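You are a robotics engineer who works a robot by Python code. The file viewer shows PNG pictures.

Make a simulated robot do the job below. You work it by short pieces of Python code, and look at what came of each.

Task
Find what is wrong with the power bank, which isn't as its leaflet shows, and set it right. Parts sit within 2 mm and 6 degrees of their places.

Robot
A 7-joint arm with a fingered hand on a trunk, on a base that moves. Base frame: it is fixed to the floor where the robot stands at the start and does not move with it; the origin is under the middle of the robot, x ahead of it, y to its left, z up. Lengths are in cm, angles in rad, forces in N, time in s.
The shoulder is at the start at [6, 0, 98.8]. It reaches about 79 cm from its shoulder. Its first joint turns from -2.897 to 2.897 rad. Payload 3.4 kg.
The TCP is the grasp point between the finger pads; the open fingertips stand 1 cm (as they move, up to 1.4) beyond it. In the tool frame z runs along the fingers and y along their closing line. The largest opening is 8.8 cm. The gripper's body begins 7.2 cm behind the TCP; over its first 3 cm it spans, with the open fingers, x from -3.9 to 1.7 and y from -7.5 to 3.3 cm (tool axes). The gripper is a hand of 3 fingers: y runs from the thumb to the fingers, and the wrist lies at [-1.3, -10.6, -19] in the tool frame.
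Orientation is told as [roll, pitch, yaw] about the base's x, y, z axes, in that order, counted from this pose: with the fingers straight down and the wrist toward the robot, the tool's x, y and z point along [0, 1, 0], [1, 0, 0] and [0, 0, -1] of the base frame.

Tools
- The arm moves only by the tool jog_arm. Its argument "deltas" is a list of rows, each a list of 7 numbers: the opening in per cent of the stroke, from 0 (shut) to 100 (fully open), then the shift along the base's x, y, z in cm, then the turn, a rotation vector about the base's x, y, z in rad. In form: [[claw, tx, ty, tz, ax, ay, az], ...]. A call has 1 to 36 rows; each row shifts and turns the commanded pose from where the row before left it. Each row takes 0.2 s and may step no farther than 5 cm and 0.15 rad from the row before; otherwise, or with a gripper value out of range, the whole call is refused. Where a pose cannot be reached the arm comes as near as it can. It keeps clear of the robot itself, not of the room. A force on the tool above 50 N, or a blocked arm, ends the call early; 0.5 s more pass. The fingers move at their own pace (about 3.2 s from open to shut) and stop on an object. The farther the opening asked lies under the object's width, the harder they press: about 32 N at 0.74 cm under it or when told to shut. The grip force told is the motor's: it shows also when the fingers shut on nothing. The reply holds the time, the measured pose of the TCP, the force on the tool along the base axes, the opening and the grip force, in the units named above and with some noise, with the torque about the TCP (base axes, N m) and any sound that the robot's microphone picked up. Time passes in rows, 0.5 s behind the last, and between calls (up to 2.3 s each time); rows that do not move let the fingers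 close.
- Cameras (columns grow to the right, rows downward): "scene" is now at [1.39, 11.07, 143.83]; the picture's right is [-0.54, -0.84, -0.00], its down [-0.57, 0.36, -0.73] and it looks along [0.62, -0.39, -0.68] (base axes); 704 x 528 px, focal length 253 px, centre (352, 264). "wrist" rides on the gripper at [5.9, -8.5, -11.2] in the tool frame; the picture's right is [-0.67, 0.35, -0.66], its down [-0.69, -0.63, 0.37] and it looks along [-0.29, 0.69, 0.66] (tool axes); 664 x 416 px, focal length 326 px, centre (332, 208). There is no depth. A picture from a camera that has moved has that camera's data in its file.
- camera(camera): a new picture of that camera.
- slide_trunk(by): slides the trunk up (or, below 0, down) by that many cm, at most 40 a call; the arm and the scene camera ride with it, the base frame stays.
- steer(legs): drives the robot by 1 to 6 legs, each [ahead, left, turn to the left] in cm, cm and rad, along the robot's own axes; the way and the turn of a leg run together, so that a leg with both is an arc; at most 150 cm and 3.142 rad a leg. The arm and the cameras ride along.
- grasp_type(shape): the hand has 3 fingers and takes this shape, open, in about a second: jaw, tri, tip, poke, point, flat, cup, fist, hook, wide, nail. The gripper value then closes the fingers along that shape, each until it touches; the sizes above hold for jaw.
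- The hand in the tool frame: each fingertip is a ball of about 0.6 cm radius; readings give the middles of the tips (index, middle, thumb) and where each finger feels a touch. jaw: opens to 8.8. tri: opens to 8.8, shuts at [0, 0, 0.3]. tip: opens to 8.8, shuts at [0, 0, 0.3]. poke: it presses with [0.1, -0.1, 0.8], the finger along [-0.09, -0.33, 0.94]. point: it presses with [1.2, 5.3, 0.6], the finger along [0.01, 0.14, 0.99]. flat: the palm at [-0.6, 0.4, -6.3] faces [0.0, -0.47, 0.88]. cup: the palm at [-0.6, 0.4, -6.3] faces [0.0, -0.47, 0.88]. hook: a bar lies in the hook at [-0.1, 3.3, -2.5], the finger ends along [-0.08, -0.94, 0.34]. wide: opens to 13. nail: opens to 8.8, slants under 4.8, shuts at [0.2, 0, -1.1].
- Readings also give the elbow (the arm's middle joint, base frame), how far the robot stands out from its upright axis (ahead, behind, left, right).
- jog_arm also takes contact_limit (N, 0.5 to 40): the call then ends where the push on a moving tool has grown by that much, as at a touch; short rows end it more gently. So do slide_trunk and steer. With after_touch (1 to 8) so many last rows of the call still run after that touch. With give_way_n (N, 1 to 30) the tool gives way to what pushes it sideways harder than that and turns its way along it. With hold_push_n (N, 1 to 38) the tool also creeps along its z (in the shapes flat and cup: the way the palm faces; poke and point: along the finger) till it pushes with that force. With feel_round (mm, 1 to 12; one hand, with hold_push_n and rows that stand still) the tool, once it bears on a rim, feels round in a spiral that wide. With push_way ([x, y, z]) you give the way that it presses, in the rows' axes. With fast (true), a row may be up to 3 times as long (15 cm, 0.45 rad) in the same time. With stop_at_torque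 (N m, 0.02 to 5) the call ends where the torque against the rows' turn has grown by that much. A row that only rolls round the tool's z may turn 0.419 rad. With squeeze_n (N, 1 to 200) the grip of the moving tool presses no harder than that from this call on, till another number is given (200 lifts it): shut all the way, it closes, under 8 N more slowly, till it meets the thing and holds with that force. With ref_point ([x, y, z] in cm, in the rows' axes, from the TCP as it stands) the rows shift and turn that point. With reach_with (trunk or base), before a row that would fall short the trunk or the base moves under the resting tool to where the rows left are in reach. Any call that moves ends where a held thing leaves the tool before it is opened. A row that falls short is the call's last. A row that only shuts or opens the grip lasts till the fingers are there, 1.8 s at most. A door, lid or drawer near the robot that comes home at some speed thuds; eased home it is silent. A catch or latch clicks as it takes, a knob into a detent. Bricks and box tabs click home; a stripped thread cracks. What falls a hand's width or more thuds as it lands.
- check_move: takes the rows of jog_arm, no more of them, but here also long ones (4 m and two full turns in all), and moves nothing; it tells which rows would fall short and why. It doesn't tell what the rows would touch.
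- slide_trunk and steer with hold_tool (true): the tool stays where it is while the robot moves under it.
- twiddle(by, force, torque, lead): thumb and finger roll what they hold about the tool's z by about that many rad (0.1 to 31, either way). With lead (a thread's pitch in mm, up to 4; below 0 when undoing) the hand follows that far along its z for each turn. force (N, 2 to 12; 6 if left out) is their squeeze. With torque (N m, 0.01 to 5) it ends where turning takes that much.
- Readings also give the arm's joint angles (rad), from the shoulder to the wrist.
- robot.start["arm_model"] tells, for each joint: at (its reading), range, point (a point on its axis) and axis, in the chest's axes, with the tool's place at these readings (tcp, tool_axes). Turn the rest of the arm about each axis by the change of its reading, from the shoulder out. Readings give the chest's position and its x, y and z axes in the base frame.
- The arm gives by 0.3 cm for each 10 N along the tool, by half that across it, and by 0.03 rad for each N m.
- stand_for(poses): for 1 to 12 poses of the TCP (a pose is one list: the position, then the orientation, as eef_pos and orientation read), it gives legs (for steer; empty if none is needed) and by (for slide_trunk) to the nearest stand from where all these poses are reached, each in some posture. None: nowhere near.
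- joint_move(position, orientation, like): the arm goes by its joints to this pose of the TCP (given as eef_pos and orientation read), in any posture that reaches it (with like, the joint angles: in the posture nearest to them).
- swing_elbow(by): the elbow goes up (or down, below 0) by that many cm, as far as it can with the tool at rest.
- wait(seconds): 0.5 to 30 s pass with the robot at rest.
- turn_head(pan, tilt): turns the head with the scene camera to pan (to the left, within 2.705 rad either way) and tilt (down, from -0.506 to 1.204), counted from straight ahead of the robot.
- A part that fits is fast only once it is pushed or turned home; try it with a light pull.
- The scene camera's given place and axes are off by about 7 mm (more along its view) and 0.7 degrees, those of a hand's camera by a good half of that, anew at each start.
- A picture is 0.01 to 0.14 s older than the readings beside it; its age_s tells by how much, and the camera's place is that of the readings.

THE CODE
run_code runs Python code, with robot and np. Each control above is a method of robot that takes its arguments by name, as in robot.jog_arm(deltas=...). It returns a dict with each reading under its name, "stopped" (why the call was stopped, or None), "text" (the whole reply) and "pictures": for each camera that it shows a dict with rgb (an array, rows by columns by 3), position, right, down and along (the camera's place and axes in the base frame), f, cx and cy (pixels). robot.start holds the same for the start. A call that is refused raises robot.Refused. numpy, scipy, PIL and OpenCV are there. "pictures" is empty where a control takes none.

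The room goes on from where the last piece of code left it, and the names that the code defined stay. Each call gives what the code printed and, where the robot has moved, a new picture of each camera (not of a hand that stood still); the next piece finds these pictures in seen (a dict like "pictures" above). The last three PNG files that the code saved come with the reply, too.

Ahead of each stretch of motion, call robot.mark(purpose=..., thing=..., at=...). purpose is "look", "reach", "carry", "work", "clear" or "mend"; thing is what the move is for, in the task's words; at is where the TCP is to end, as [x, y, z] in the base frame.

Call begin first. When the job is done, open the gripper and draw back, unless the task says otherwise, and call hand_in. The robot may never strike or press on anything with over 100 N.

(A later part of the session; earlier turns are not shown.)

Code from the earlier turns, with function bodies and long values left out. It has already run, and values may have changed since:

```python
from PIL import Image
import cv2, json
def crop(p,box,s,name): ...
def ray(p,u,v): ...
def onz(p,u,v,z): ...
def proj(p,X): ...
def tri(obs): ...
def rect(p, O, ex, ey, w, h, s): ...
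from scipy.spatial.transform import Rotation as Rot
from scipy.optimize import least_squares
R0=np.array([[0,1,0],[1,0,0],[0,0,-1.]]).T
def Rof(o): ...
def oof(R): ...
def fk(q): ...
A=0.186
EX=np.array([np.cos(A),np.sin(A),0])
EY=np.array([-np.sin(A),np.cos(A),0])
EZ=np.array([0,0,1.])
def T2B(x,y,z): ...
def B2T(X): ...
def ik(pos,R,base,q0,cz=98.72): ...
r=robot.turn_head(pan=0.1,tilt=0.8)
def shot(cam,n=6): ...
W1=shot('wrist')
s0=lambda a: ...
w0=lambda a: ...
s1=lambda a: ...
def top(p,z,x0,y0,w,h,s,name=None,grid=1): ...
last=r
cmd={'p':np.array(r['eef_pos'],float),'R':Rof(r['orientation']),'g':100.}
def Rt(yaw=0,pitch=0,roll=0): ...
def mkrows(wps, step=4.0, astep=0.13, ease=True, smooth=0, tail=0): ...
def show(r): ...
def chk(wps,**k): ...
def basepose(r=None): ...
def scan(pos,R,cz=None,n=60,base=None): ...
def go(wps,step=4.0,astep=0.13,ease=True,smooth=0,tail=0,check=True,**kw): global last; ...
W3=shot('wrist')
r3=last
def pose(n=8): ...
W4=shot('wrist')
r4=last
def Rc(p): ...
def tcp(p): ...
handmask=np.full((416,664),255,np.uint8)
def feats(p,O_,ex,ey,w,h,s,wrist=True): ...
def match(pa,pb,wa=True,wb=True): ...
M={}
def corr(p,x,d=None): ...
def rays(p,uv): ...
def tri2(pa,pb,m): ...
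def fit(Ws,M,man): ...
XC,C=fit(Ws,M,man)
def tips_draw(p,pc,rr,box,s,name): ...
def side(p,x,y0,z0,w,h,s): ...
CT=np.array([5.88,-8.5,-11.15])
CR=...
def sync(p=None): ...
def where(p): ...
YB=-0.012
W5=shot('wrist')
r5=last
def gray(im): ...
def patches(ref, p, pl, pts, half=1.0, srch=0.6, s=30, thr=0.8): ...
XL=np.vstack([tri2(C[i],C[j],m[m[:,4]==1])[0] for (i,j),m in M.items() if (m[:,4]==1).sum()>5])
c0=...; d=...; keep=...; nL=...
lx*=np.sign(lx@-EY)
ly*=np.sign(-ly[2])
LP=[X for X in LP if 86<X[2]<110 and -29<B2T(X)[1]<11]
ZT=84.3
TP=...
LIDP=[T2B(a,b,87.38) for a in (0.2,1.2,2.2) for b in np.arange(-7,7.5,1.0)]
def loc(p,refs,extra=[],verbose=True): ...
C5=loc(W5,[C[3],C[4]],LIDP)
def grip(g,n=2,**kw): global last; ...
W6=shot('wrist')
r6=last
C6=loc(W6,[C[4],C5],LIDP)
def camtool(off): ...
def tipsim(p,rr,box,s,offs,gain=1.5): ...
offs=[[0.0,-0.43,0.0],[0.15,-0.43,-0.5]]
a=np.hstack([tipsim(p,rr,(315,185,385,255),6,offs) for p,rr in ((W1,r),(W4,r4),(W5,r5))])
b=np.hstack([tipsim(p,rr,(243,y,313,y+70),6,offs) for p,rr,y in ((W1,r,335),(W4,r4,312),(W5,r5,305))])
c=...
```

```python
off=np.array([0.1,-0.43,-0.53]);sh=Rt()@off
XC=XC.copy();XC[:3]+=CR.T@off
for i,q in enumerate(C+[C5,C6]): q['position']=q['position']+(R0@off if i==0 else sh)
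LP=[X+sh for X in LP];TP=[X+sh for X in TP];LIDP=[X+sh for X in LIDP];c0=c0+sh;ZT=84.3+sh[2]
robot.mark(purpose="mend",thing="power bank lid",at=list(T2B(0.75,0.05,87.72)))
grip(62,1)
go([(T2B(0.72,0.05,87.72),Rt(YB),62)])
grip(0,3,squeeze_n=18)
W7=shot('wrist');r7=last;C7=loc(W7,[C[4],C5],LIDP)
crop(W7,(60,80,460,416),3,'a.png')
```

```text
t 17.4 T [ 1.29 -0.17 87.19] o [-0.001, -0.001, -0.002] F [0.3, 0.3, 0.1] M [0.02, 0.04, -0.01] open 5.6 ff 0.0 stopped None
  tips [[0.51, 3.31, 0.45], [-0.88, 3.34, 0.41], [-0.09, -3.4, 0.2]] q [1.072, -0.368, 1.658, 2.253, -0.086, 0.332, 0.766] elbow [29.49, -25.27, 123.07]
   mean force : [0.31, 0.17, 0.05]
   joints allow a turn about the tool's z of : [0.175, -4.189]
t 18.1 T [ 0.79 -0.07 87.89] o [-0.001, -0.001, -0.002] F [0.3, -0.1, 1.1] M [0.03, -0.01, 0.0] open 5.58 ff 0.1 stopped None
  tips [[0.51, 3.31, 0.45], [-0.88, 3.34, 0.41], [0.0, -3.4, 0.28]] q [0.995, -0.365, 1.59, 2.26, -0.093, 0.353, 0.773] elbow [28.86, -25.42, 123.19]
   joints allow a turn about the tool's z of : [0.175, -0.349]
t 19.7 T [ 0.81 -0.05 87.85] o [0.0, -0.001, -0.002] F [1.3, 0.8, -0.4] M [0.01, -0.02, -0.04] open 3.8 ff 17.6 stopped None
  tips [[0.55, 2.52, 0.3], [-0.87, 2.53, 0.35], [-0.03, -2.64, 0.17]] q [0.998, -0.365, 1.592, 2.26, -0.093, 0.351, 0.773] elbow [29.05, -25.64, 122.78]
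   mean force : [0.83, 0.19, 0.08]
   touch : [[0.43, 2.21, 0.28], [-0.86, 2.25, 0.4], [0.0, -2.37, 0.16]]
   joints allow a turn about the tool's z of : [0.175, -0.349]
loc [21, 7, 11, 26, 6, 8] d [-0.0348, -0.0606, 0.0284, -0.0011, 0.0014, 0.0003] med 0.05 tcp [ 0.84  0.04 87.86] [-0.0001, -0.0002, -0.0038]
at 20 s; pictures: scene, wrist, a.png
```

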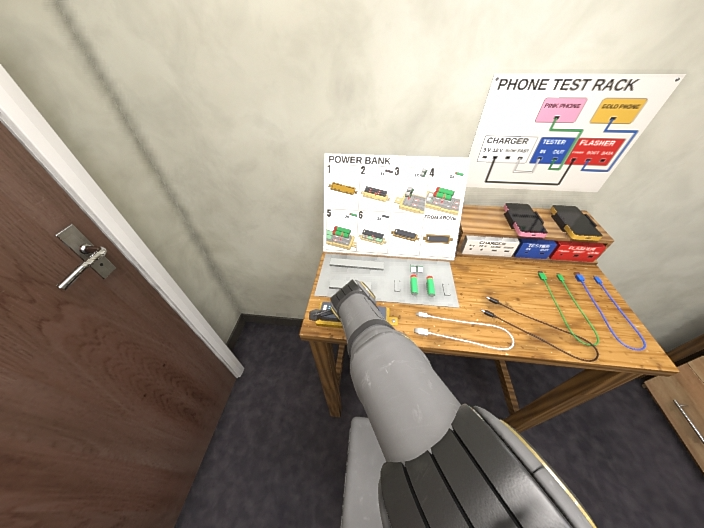

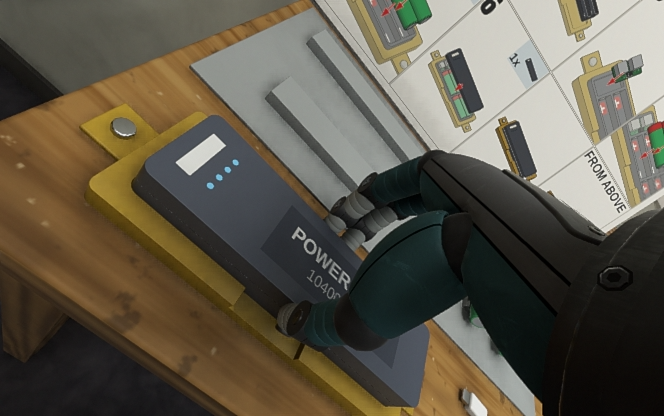

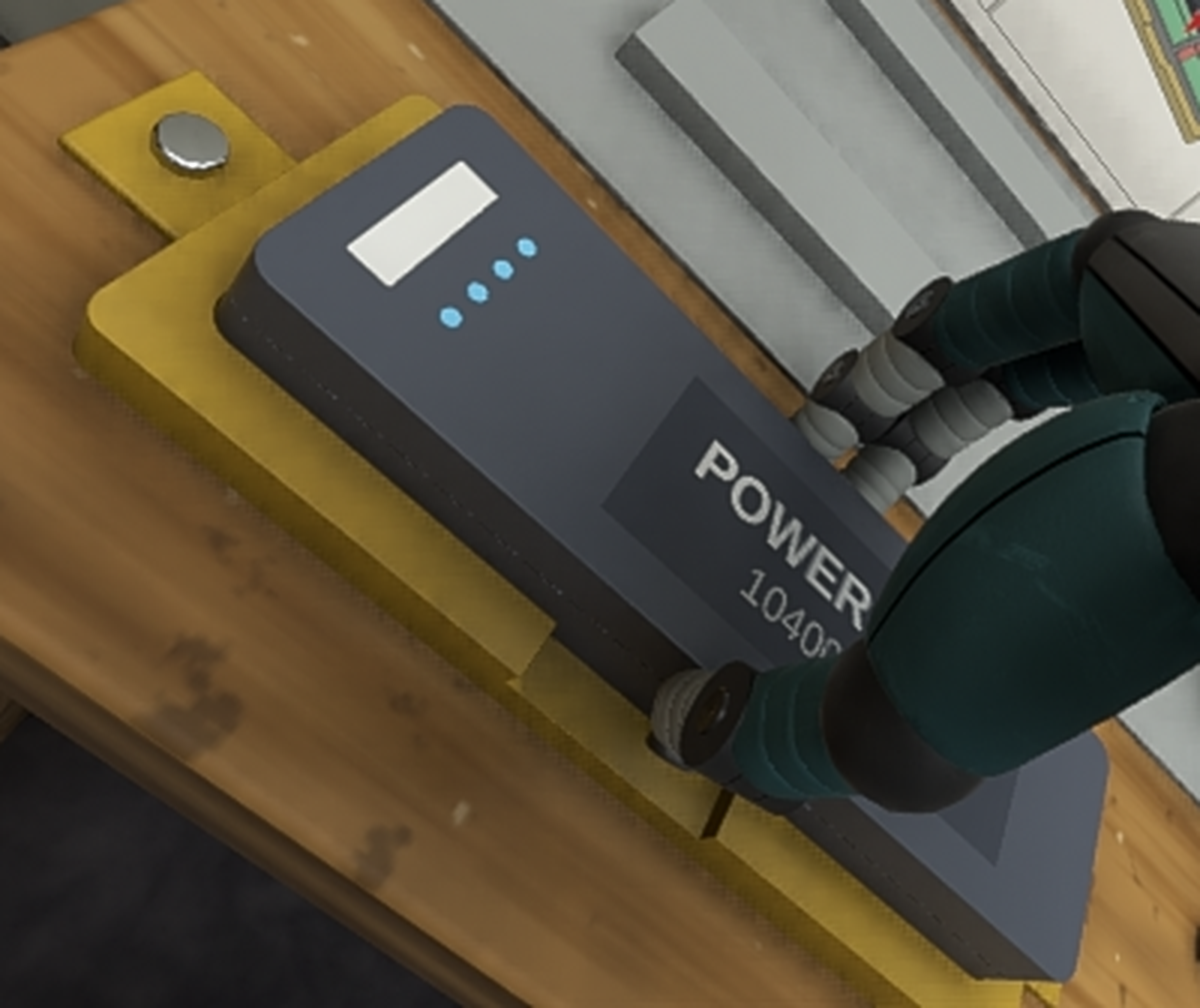

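```python
robot.mark(purpose="carry",thing="power bank lid",at=list(T2B(11.2,1.9,86.8)))
go([(T2B(0.72,0.05,89.2),Rt(YB),0)],step=0.25,contact_limit=10,tail=2)
W8=shot('wrist');r8=last;C8=loc(W8,[C[4],C5])
crop(W8,(60,80,460,416),3,'a.png')
```

```text
t 21.8 T [ 0.84 -0.04 89.36] o [0.0, -0.001, -0.002] F [0.7, 0.1, -1.8] M [0.01, 0.01, 0.0] open 3.69 ff 17.4 stopped None
  tips [[0.55, 2.52, 0.3], [-0.93, 2.52, 0.44], [-0.1, -2.78, 0.19]] q [0.909, -0.349, 1.497, 2.239, -0.099, 0.403, 0.761] elbow [28.88, -26.4, 123.23]
   mean force : [-0.11, -0.07, -1.82]
   touch : [[0.56, 2.23, 0.29], [-0.91, 2.28, 0.39], [0.0, -2.41, 0.14]]
   joints allow a turn about the tool's z of : [0.175, -0.349]
loc [30, 8, 0, 24, 6, 0] d [0.0297, -0.0766, -0.074, -0.0013, -0.0001, 0.0006] med 0.04 tcp [ 0.81  0.17 89.37] [0.0007, -0.0018, -0.0026]
at 22 s; pictures: scene, wrist, a.png
```

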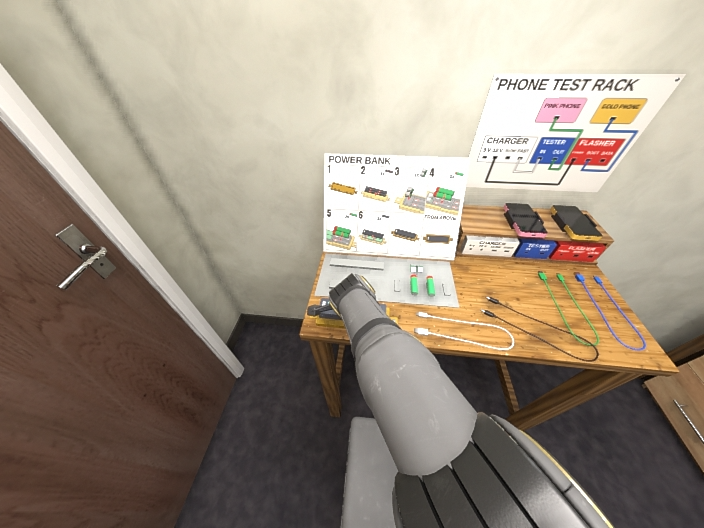

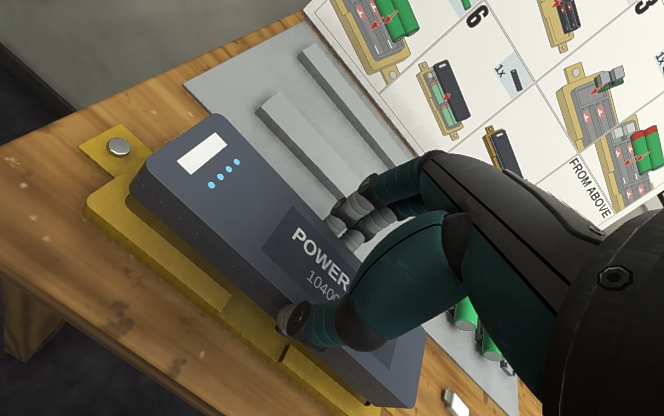

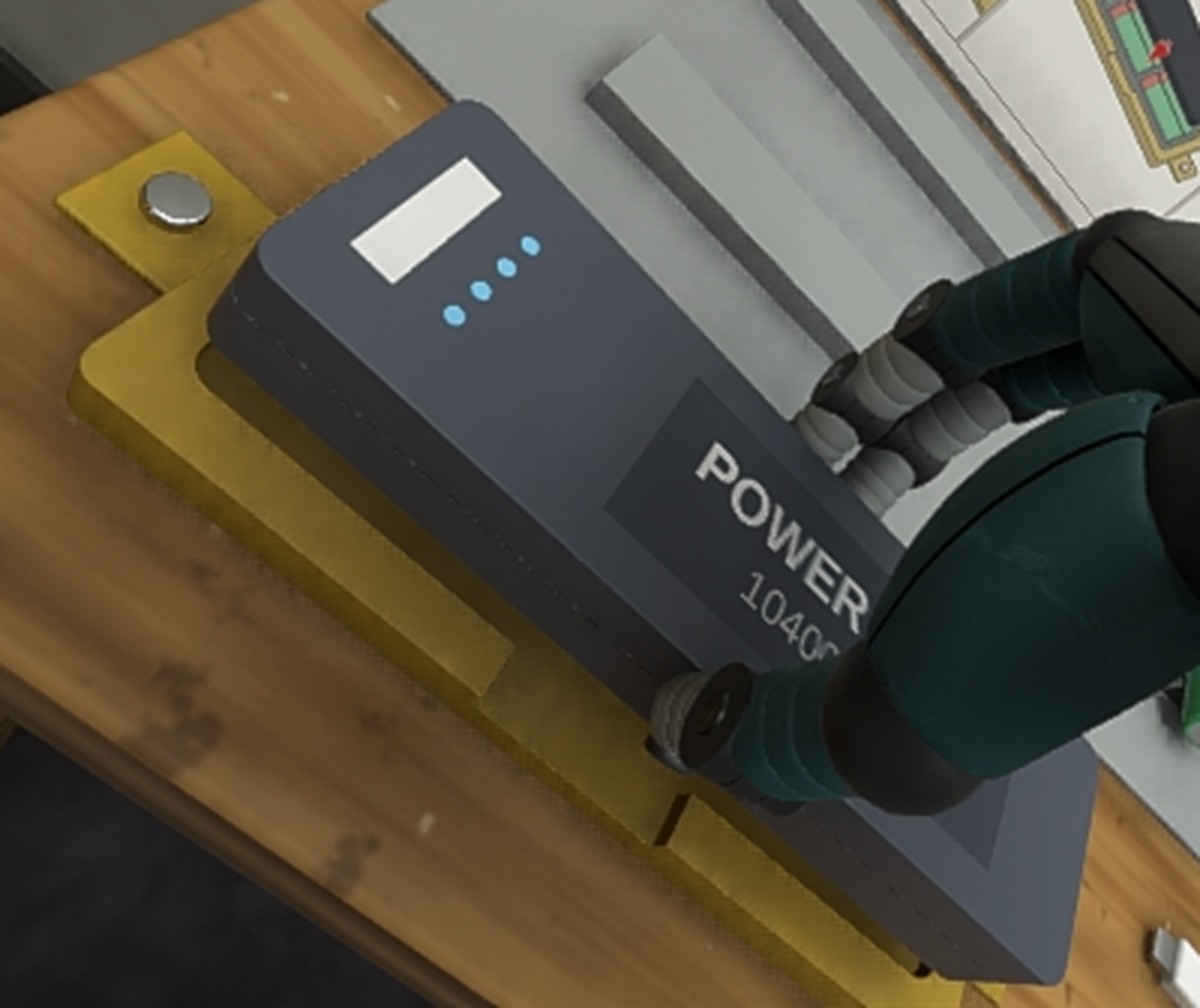

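```python
print(r8['text'])
im=np.vstack([side(C7,-1.53,10,89,20,4.5,62),side(C8,-1.53,10,90,20,5.5,62)]);Image.fromarray(np.clip(im*2.0,0,255).astype(np.uint8)).save('a.png')
def leaf(views,a0,b0,w,h,s):
    acc=0;wt=0
    for q in views:
        O_=c0+lx*a0+ly*b0
        im=rect(q,O_,lx,ly,w,h,s).astype(float);m=dict(q);m['rgb']=handmask
        mk=cv2.erode((rect(m,O_,lx,ly,w,h,s)>250).astype(np.uint8),np.ones((9,9),np.uint8))[...,None].astype(float)
        acc=acc+im*mk;wt=wt+mk
    im=acc/np.maximum(wt,1e-6)
    im=im+1.2*(im-cv2.GaussianBlur(im,(0,0),s*0.09))
    return np.clip(im,0,255).astype(np.uint8)
V=[C[3],C[4],C5,C6,C7,C8]
Image.fromarray(leaf(V,-1,-12,21,13,60)).save('b.png')
Image.fromarray(leaf(V,-21,0,21,13,60)).save('c.png')
```

```text
clock: 21.8
eef_pos: [61.98, -8.38, 89.36]
orientation: [0.0, -0.001, 0.184]
ft_force: [0.7, 0.1, -1.8]
mean force: [-0.11, -0.07, -1.82]
ft_torque: [0.01, 0.01, 0.0]
opening: 3.69
finger_force: 17.4
shape: jaw
fingertips: [[0.55, 2.52, 0.3], [-0.93, 2.52, 0.44], [-0.1, -2.78, 0.19]]
touch: [[0.56, 2.23, 0.29], [-0.91, 2.28, 0.39], [0.0, -2.41, 0.14]]
joint angles: [0.909, -0.349, 1.497, 2.239, -0.099, 0.403, 0.761]
elbow: [28.88, -26.4, 123.23]
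joints allow a turn about the tool's z of: [0.175, -0.349]
trunk travel left (down, up): [-46.1, 12.9]
robot x, y, heading: [27.14, -35.7, 0.179]
stands out: [44.8, 27.9, 28.4, 27.0]
chest position: [26.96, -35.67, 98.69]
chest axes: [[0.9834, 0.1816, 0.0006], [-0.1816, 0.9834, -0.001], [-0.0007, 0.0009, 1.0]]
head pan, tilt: [0.099, 0.801]
at 22 s; pictures: a.png, b.png, c.png
```

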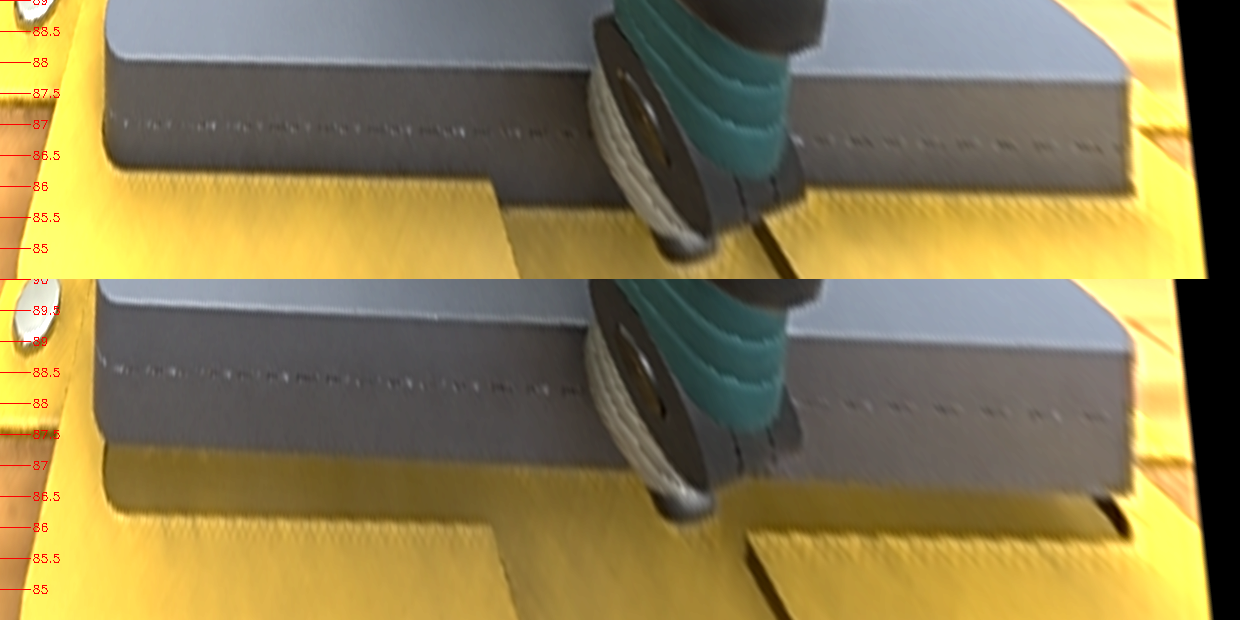

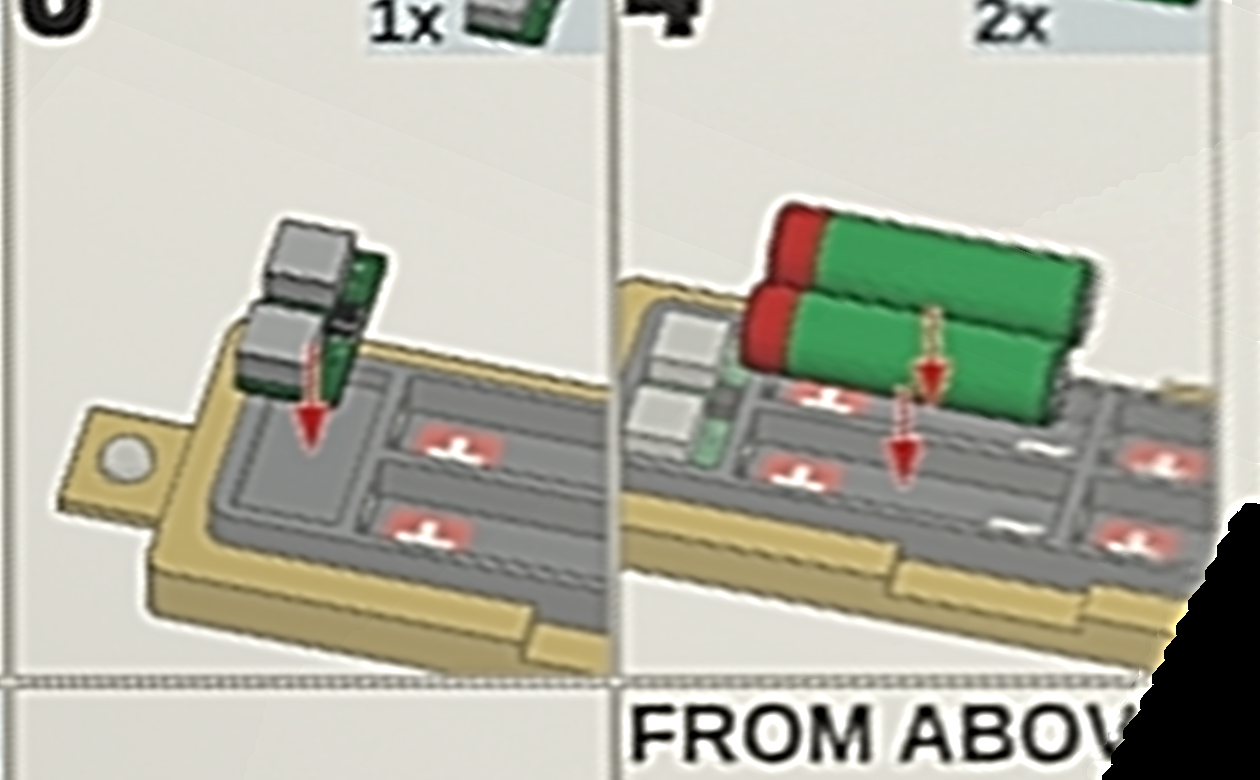

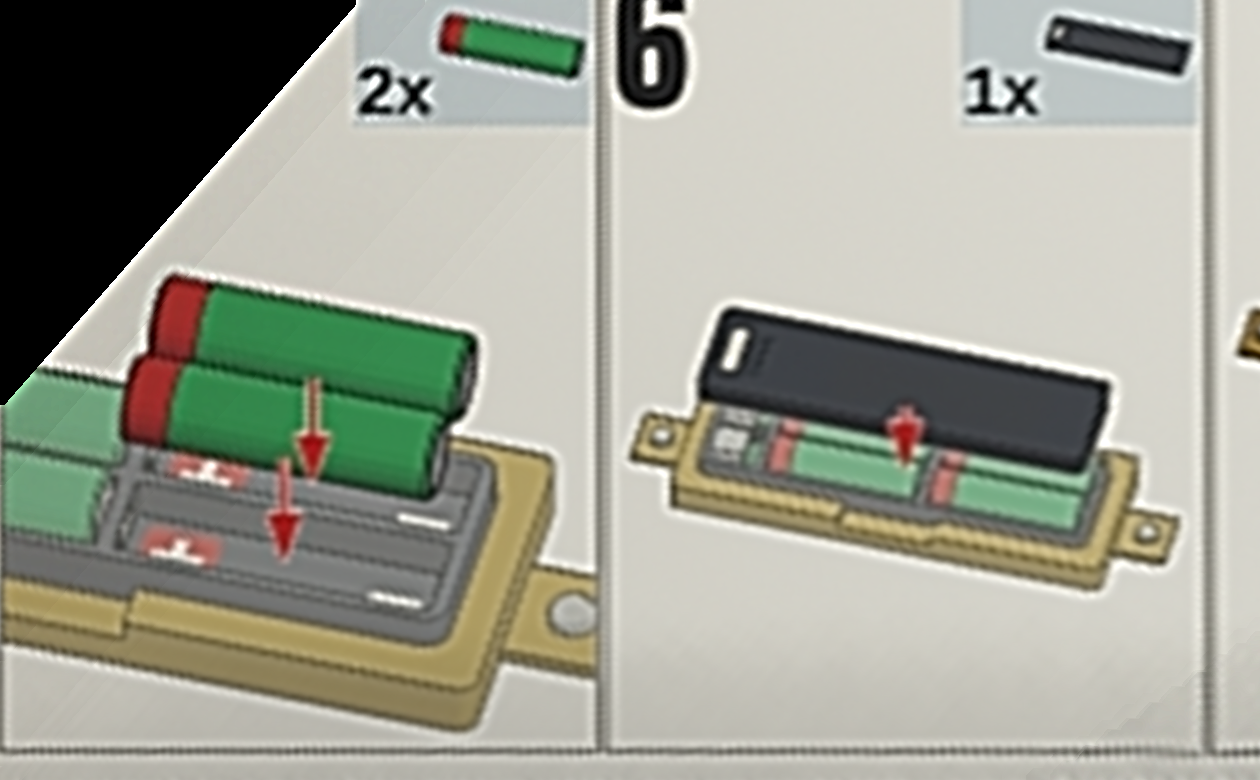

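```python
def FT(r):
    f=np.array(r.get('mean force',r['ft_force']));m=np.array(r['ft_torque'])
    print('   F_table',np.array([f@EX,f@EY,f[2]]),'M_table',np.array([m@EX,m@EY,m[2]]))
robot.mark(purpose="mend",thing="power bank",at=list(T2B(0.75,0.05,87.75)))
go([(T2B(0.72,0.02,87.5),Rt(YB),0)],step=0.25,contact_limit=10,tail=3);FT(last)
W9=shot('wrist');r9=last;C9=loc(W9,[C[4],C5])
im=np.vstack([side(C7,-1.53,10,89,20,4.5,62),side(C9,-1.53,10,89,20,4.5,62)]);Image.fromarray(np.clip(im*2.0,0,255).astype(np.uint8)).save('a.png')
Image.fromarray(np.vstack([top(q,87.91,5,12,24,9,52) for q in (C7,C9)])).save('b.png')
```

```text
t 24.4 T [ 0.83  0.01 88.23] o [0.0, 0.001, -0.004] F [-1.1, -0.6, 1.5] M [-0.03, 0.1, -0.02] open 3.67 ff 17.8 stopped stopped in row 10: the force on the tool changed by as much as was asked; the commanded pose now lies on the row's line, as far along as the tool got
  tips [[0.55, 2.52, 0.3], [-0.93, 2.52, 0.44], [-0.1, -2.78, 0.19]] q [0.981, -0.358, 1.574, 2.253, -0.093, 0.368, 0.768] elbow [28.84, -25.62, 123.08]
   touch : [[0.49, 2.2, 0.29], [-0.89, 2.23, 0.45], [-0.02, -2.43, 0.14]]
   joints allow a turn about the tool's z of : [0.175, -0.349]
   stopped in row 10 : the force on the tool changed by as much as was asked; the commanded pose now lies on the row's line, as far along as the tool got
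   F_table [-1.19 -0.39  1.5 ] M_table [-0.01  0.1  -0.02]
loc [23, 7, 0, 26, 6, 0] d [-0.0465, 0.0016, -0.2133, -0.0002, 0.0012, -0.0011] med 0.04 tcp [ 0.77  0.1  88.19] [0.0004, 0.0019, -0.0034]
at 24 s; pictures: scene, wrist, a.png, b.png
```

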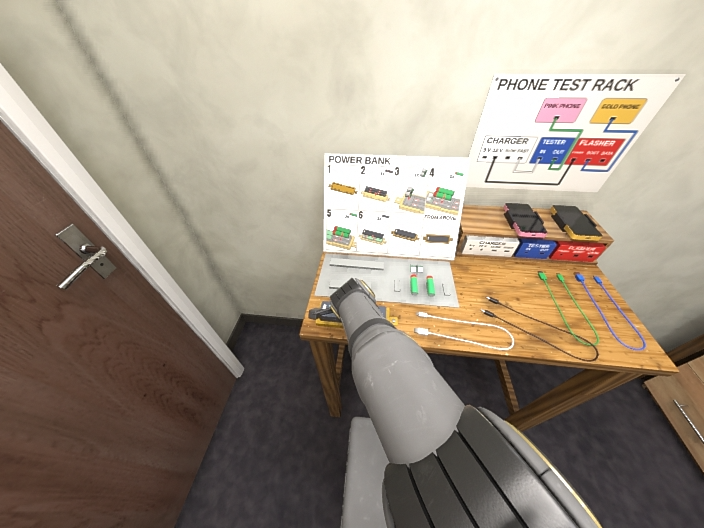

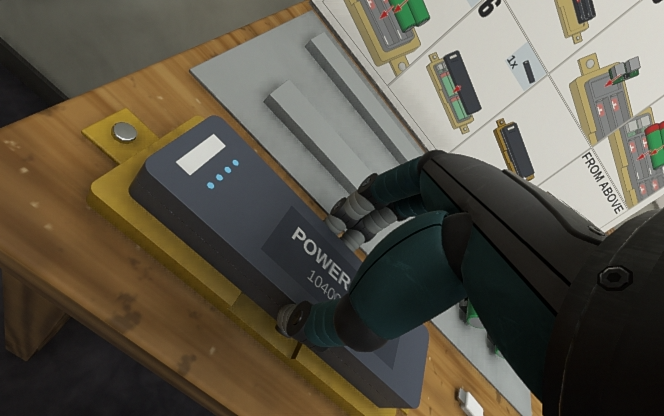

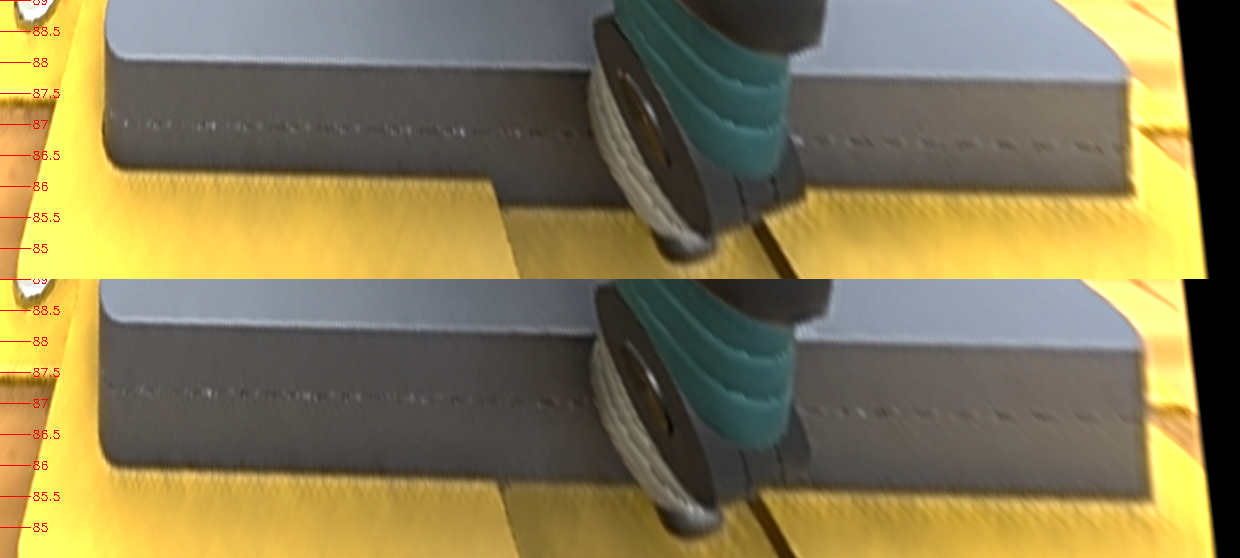

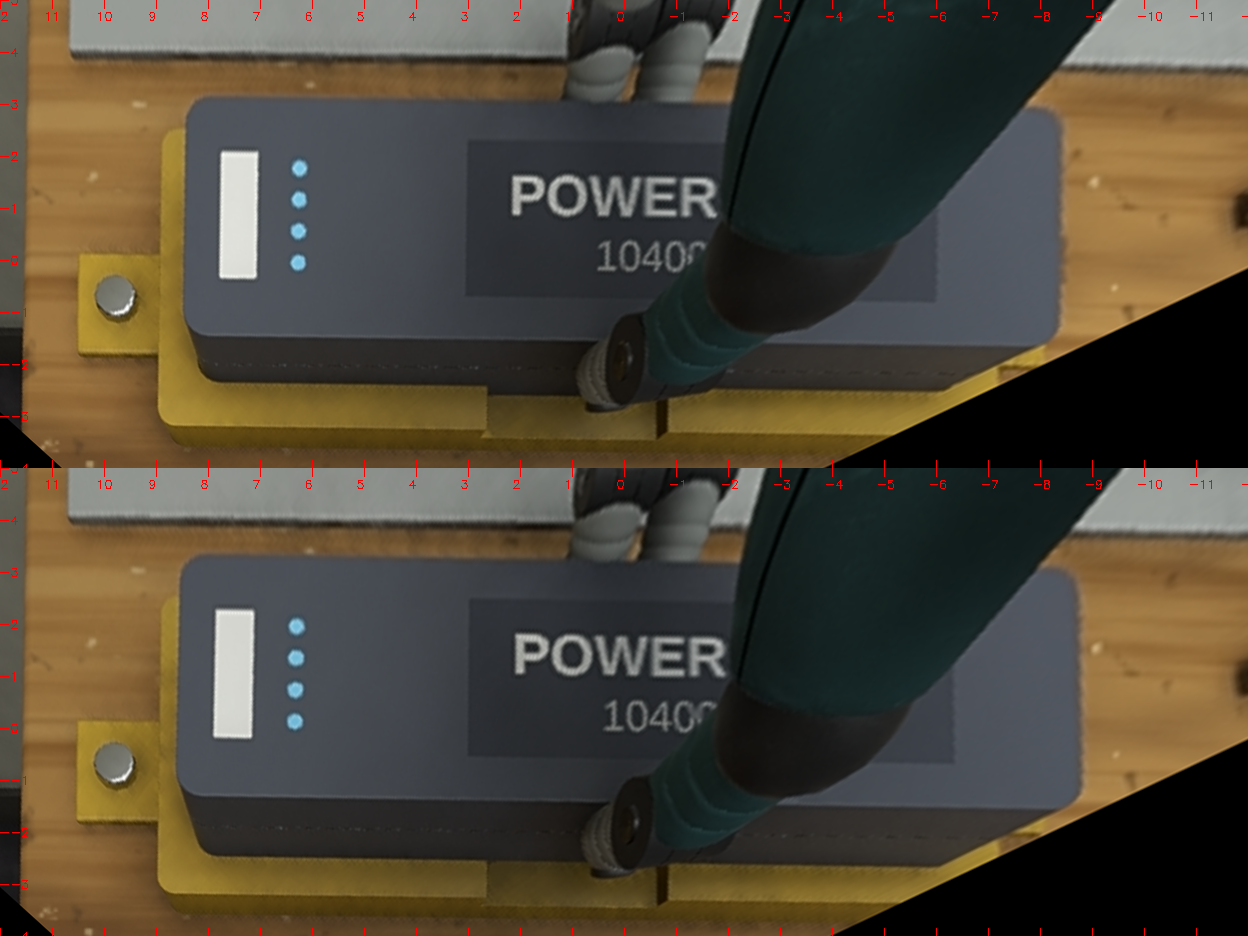

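```python
def rel(steps,**kw):
    # steps: [g,dx,dy,dz,(rx,ry,rz)] in table axes
    global last
    rows=[]
    for s in steps:
        s=list(s)+[0]*(7-len(s));d=EX*s[1]+EY*s[2]+EZ*s[3];w=EX*s[4]+EY*s[5]+EZ*s[6]
        rows.append([float(s[0])]+list(map(float,d))+list(map(float,w)))
    r=robot.jog_arm(deltas=rows,**kw);last=r
    if r['stopped'] or 'hold_push_n' in kw or 'give_way_n' in kw or 'out of reach' in r['text']: cmd.update(p=np.array(r['eef_pos'],float))
    else:
        for w in rows: cmd['p']=cmd['p']+np.array(w[1:4]);cmd['R']=Rot.from_rotvec(w[4:]).as_matrix()@cmd['R']
    cmd['g']=rows[-1][0];show(r);FT(r);return r
rel([[0,0.05,-0.02,0]]*5+[[0,0,0,0]]*6,hold_push_n=3)
W10=shot('wrist');r10=last;C10=loc(W10,[C[4],C5])
def cmp(Cn):
    im=np.vstack([side(C7,-1.53,10,89,20,4.5,62),side(Cn,-1.53,10,89,20,4.5,62)]);Image.fromarray(np.clip(im*2.0,0,255).astype(np.uint8)).save('a.png')
    Image.fromarray(np.vstack([top(q,87.91,5,12,24,9,52) for q in (C7,Cn)])).save('b.png')
cmp(C10)
```

```text
t 26.7 T [ 0.95 -0.09 87.88] o [-0.001, -0.001, -0.002] F [-1.5, -0.1, 2.2] M [-0.04, -0.05, -0.01] open 3.65 ff 18.2 stopped None
  tips [[0.55, 2.52, 0.3], [-0.93, 2.52, 0.44], [-0.1, -2.78, 0.19]] q [1.021, -0.365, 1.611, 2.255, -0.089, 0.347, 0.768] elbow [28.92, -25.43, 123.43]
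   mean force : [-1.61, -0.12, -0.25]
   touch : [[0.54, 2.16, 0.29], [-0.85, 2.17, 0.39], [-0.04, -2.41, 0.27]]
   joints allow a turn about the tool's z of : [0.175, -4.189]
   F_table [-1.6   0.18 -0.25] M_table [-0.05 -0.04 -0.01]
loc [22, 7, 0, 26, 6, 0] d [-0.1882, 0.0483, -0.1074, 0.0003, 0.0025, 0.0008] med 0.03 tcp [ 0.99  0.03 87.8 ] [-0.0002, -0.0025, -0.0028]
at 27 s; pictures: scene, wrist, a.png, b.png
```

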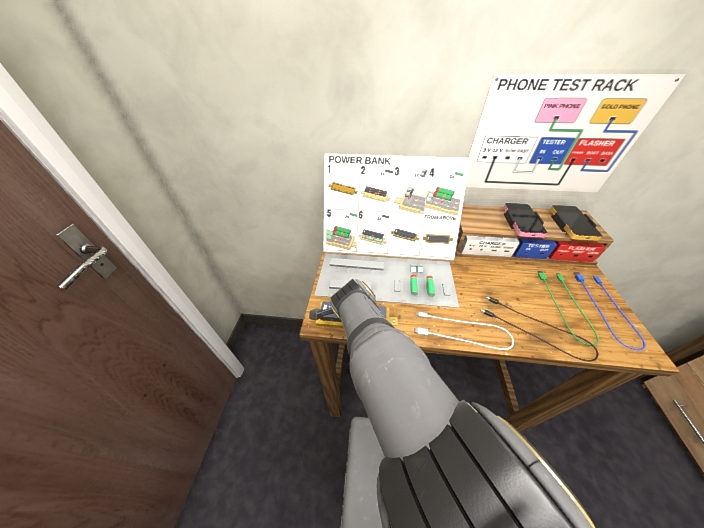

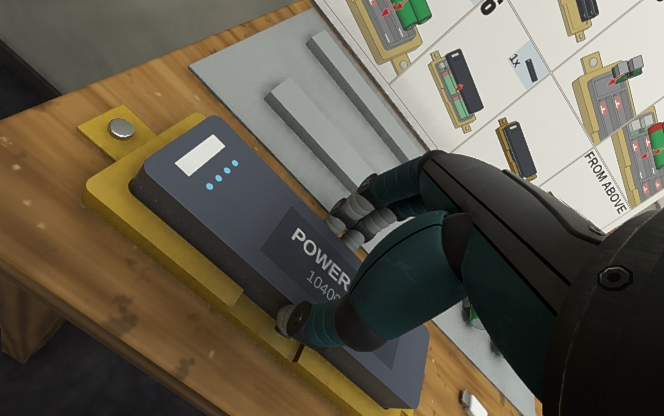

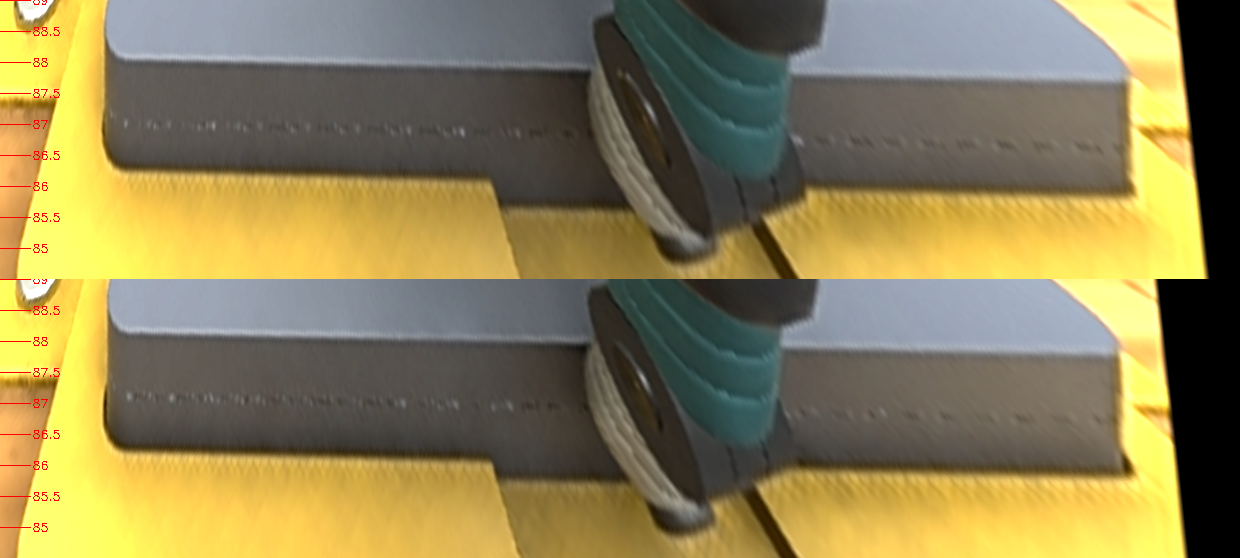

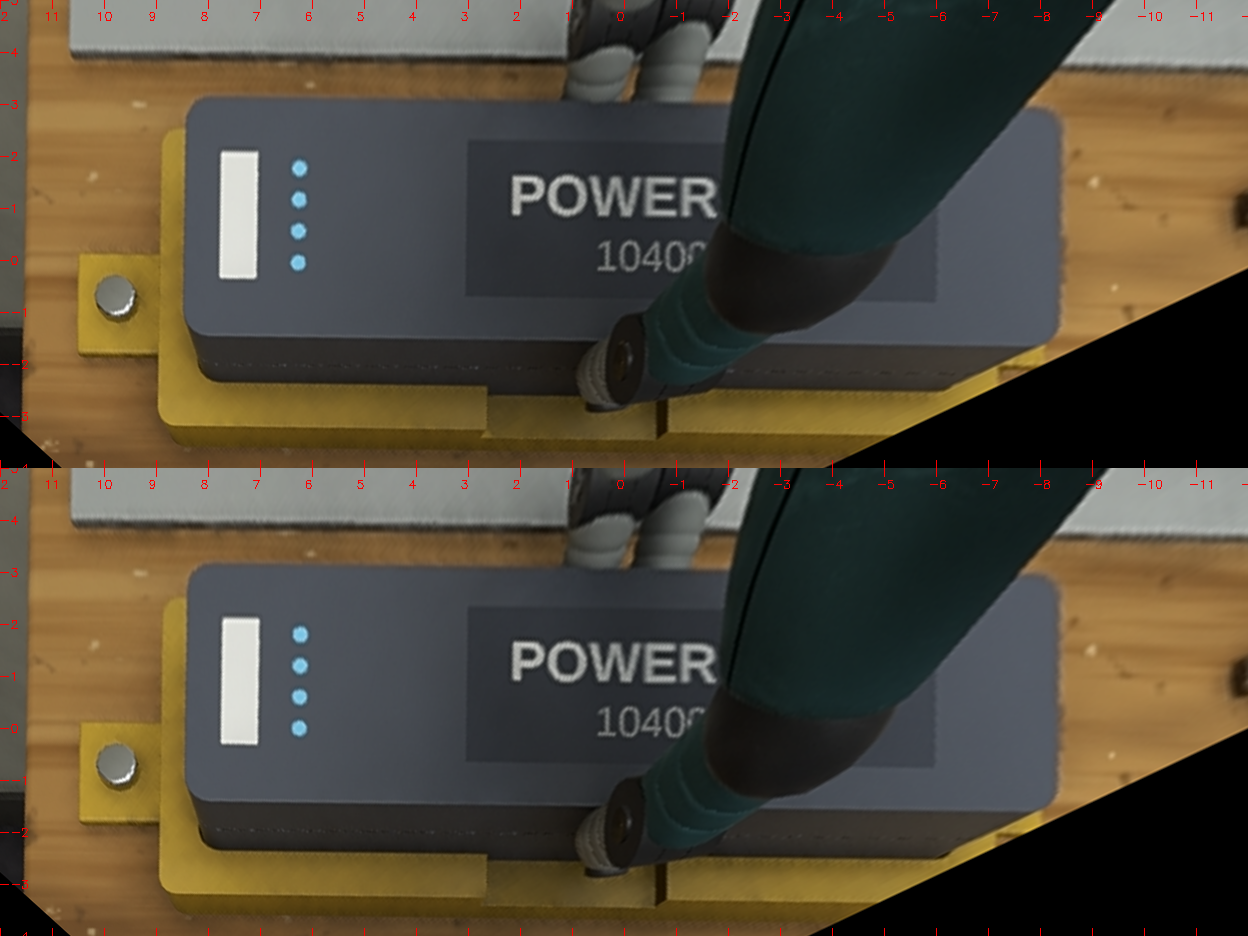

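```python
robot.mark(purpose="work",thing="power bank lid",at=list(T2B(1.2,0.03,88.6)))
rel([[0,0,0,0]]+[[0,0.07,0,0]]*5+[[0,0,0,0]]*3,squeeze_n=30)
W11=shot('wrist');r11=last;C11=loc(W11,[C[4],C5]);cmp(C11)
```

```text
t 28.6 T [ 1.16 -0.1  87.9 ] o [-0.001, 0.003, -0.003] F [-8.6, -1.5, 1.7] M [-0.04, 0.07, 0.0] open 3.09 ff 30.2 stopped None
  tips [[0.59, 2.15, 0.39], [-0.92, 2.23, 0.27], [-0.11, -3.0, 0.32]] q [1.058, -0.358, 1.639, 2.243, -0.089, 0.353, 0.757] elbow [29.68, -25.26, 123.07]
   mean force : [-8.02, -0.68, 1.49]
   touch : [[0.61, 1.78, 0.28], [-0.88, 1.86, 0.24], [-0.02, -2.74, 0.28]]
   joints allow a turn about the tool's z of : [0.175, -4.014]
   F_table [-8.01  0.81  1.49] M_table [-0.03  0.08  0.  ]
loc [20, 6, 0, 26, 6, 0] d [-0.0224, 0.0623, -0.0255, -0.0015, 0.0002, 0.0002] med 0.03 tcp [ 1.21  0.02 87.79] [-0.0008, 0.003, -0.0031]
at 29 s; pictures: scene, wrist, a.png, b.png
```

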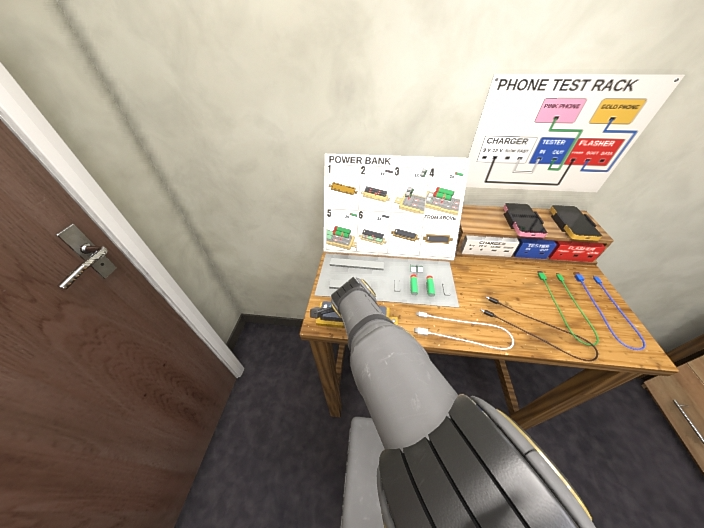

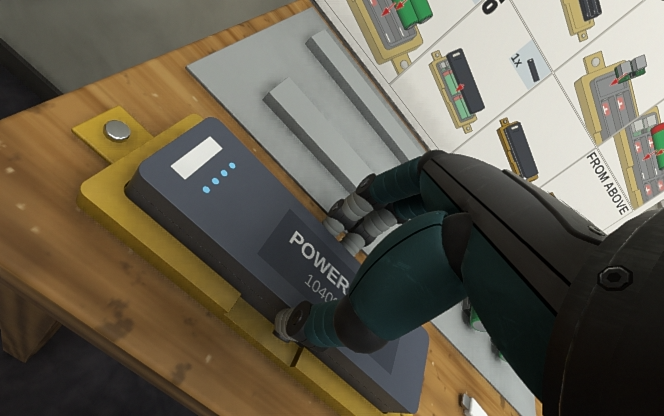

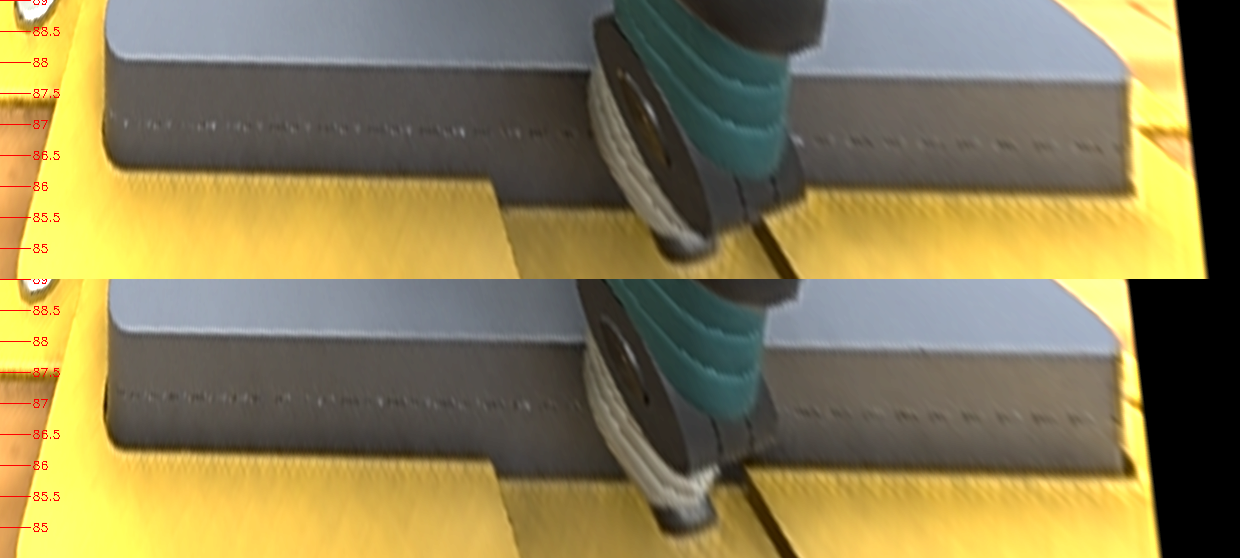

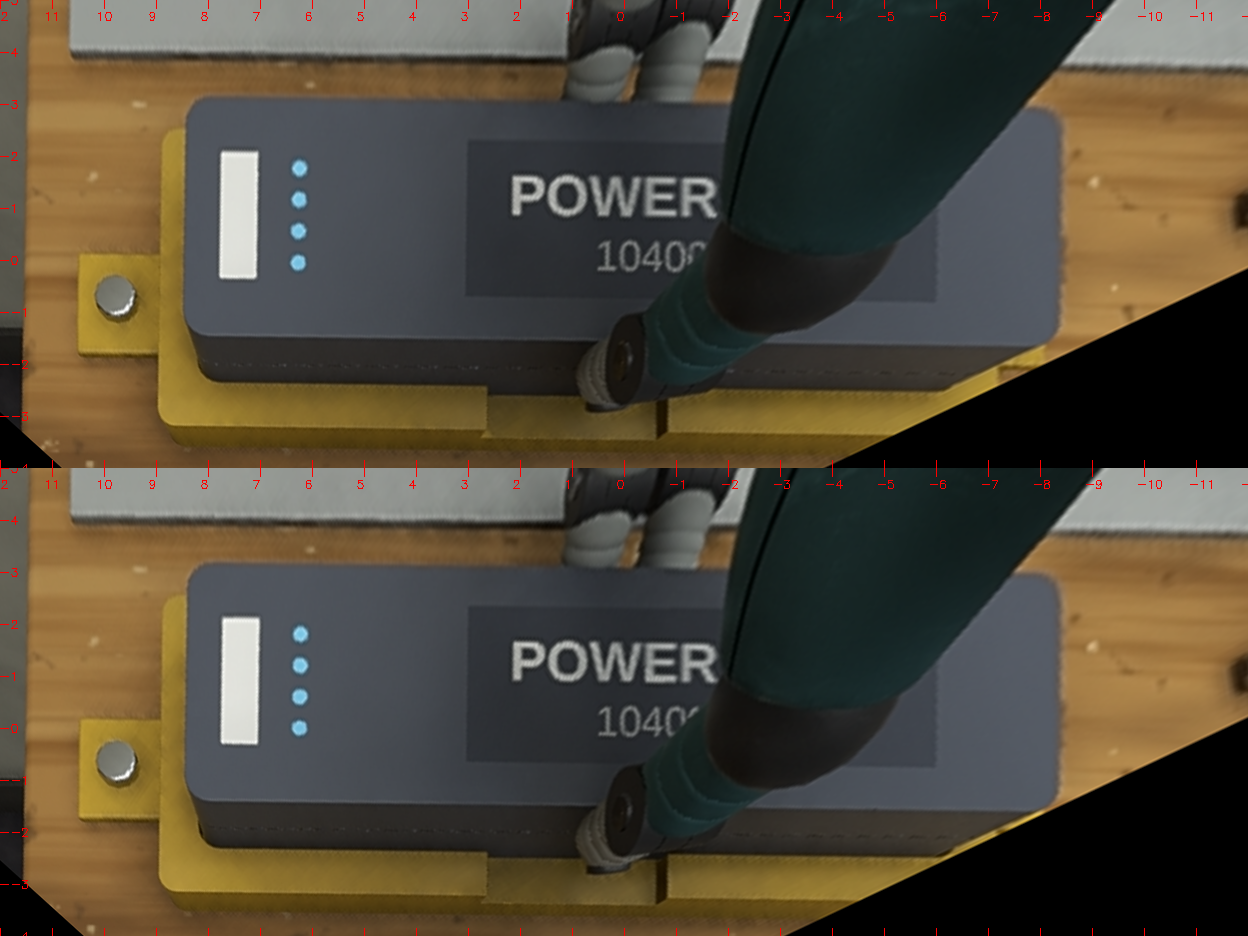

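```python
rel([[0,0.08,0,0.02]]*3+[[0,0.02,0,0.1]]*3+[[0,0,0,0]]*3)
W12=shot('wrist');r12=last;C12=loc(W12,[C[4],C5]);cmp(C12)
```

```text
t 30.5 T [ 1.4  -0.14 88.22] o [-0.001, 0.005, -0.003] F [-7.0, -1.9, 0.6] M [-0.01, 0.09, 0.01] open 2.99 ff 30.2 stopped None
  tips [[0.72, 2.1, 0.25], [-0.96, 2.29, 0.33], [-0.11, -3.0, 0.32]] q [1.059, -0.353, 1.635, 2.232, -0.091, 0.365, 0.752] elbow [29.59, -25.23, 123.34]
   mean force : [-7.93, -2.24, 0.12]
   touch : [[0.74, 1.9, 0.31], [-0.87, 1.91, 0.26], [0.01, -2.7, 0.23]]
   joints allow a turn about the tool's z of : [0.175, -4.014]
   heard : pop
   F_table [-8.21 -0.73  0.12] M_table [0.01 0.09 0.01]
loc [23, 6, 0, 26, 6, 0] d [-0.0903, 0.0944, -0.1322, -0.0006, 0.0027, 0.0011] med 0.03 tcp [ 1.41  0.02 88.1 ] [-0.001, 0.0043, -0.0031]
at 31 s; pictures: scene, wrist, a.png, b.png
```

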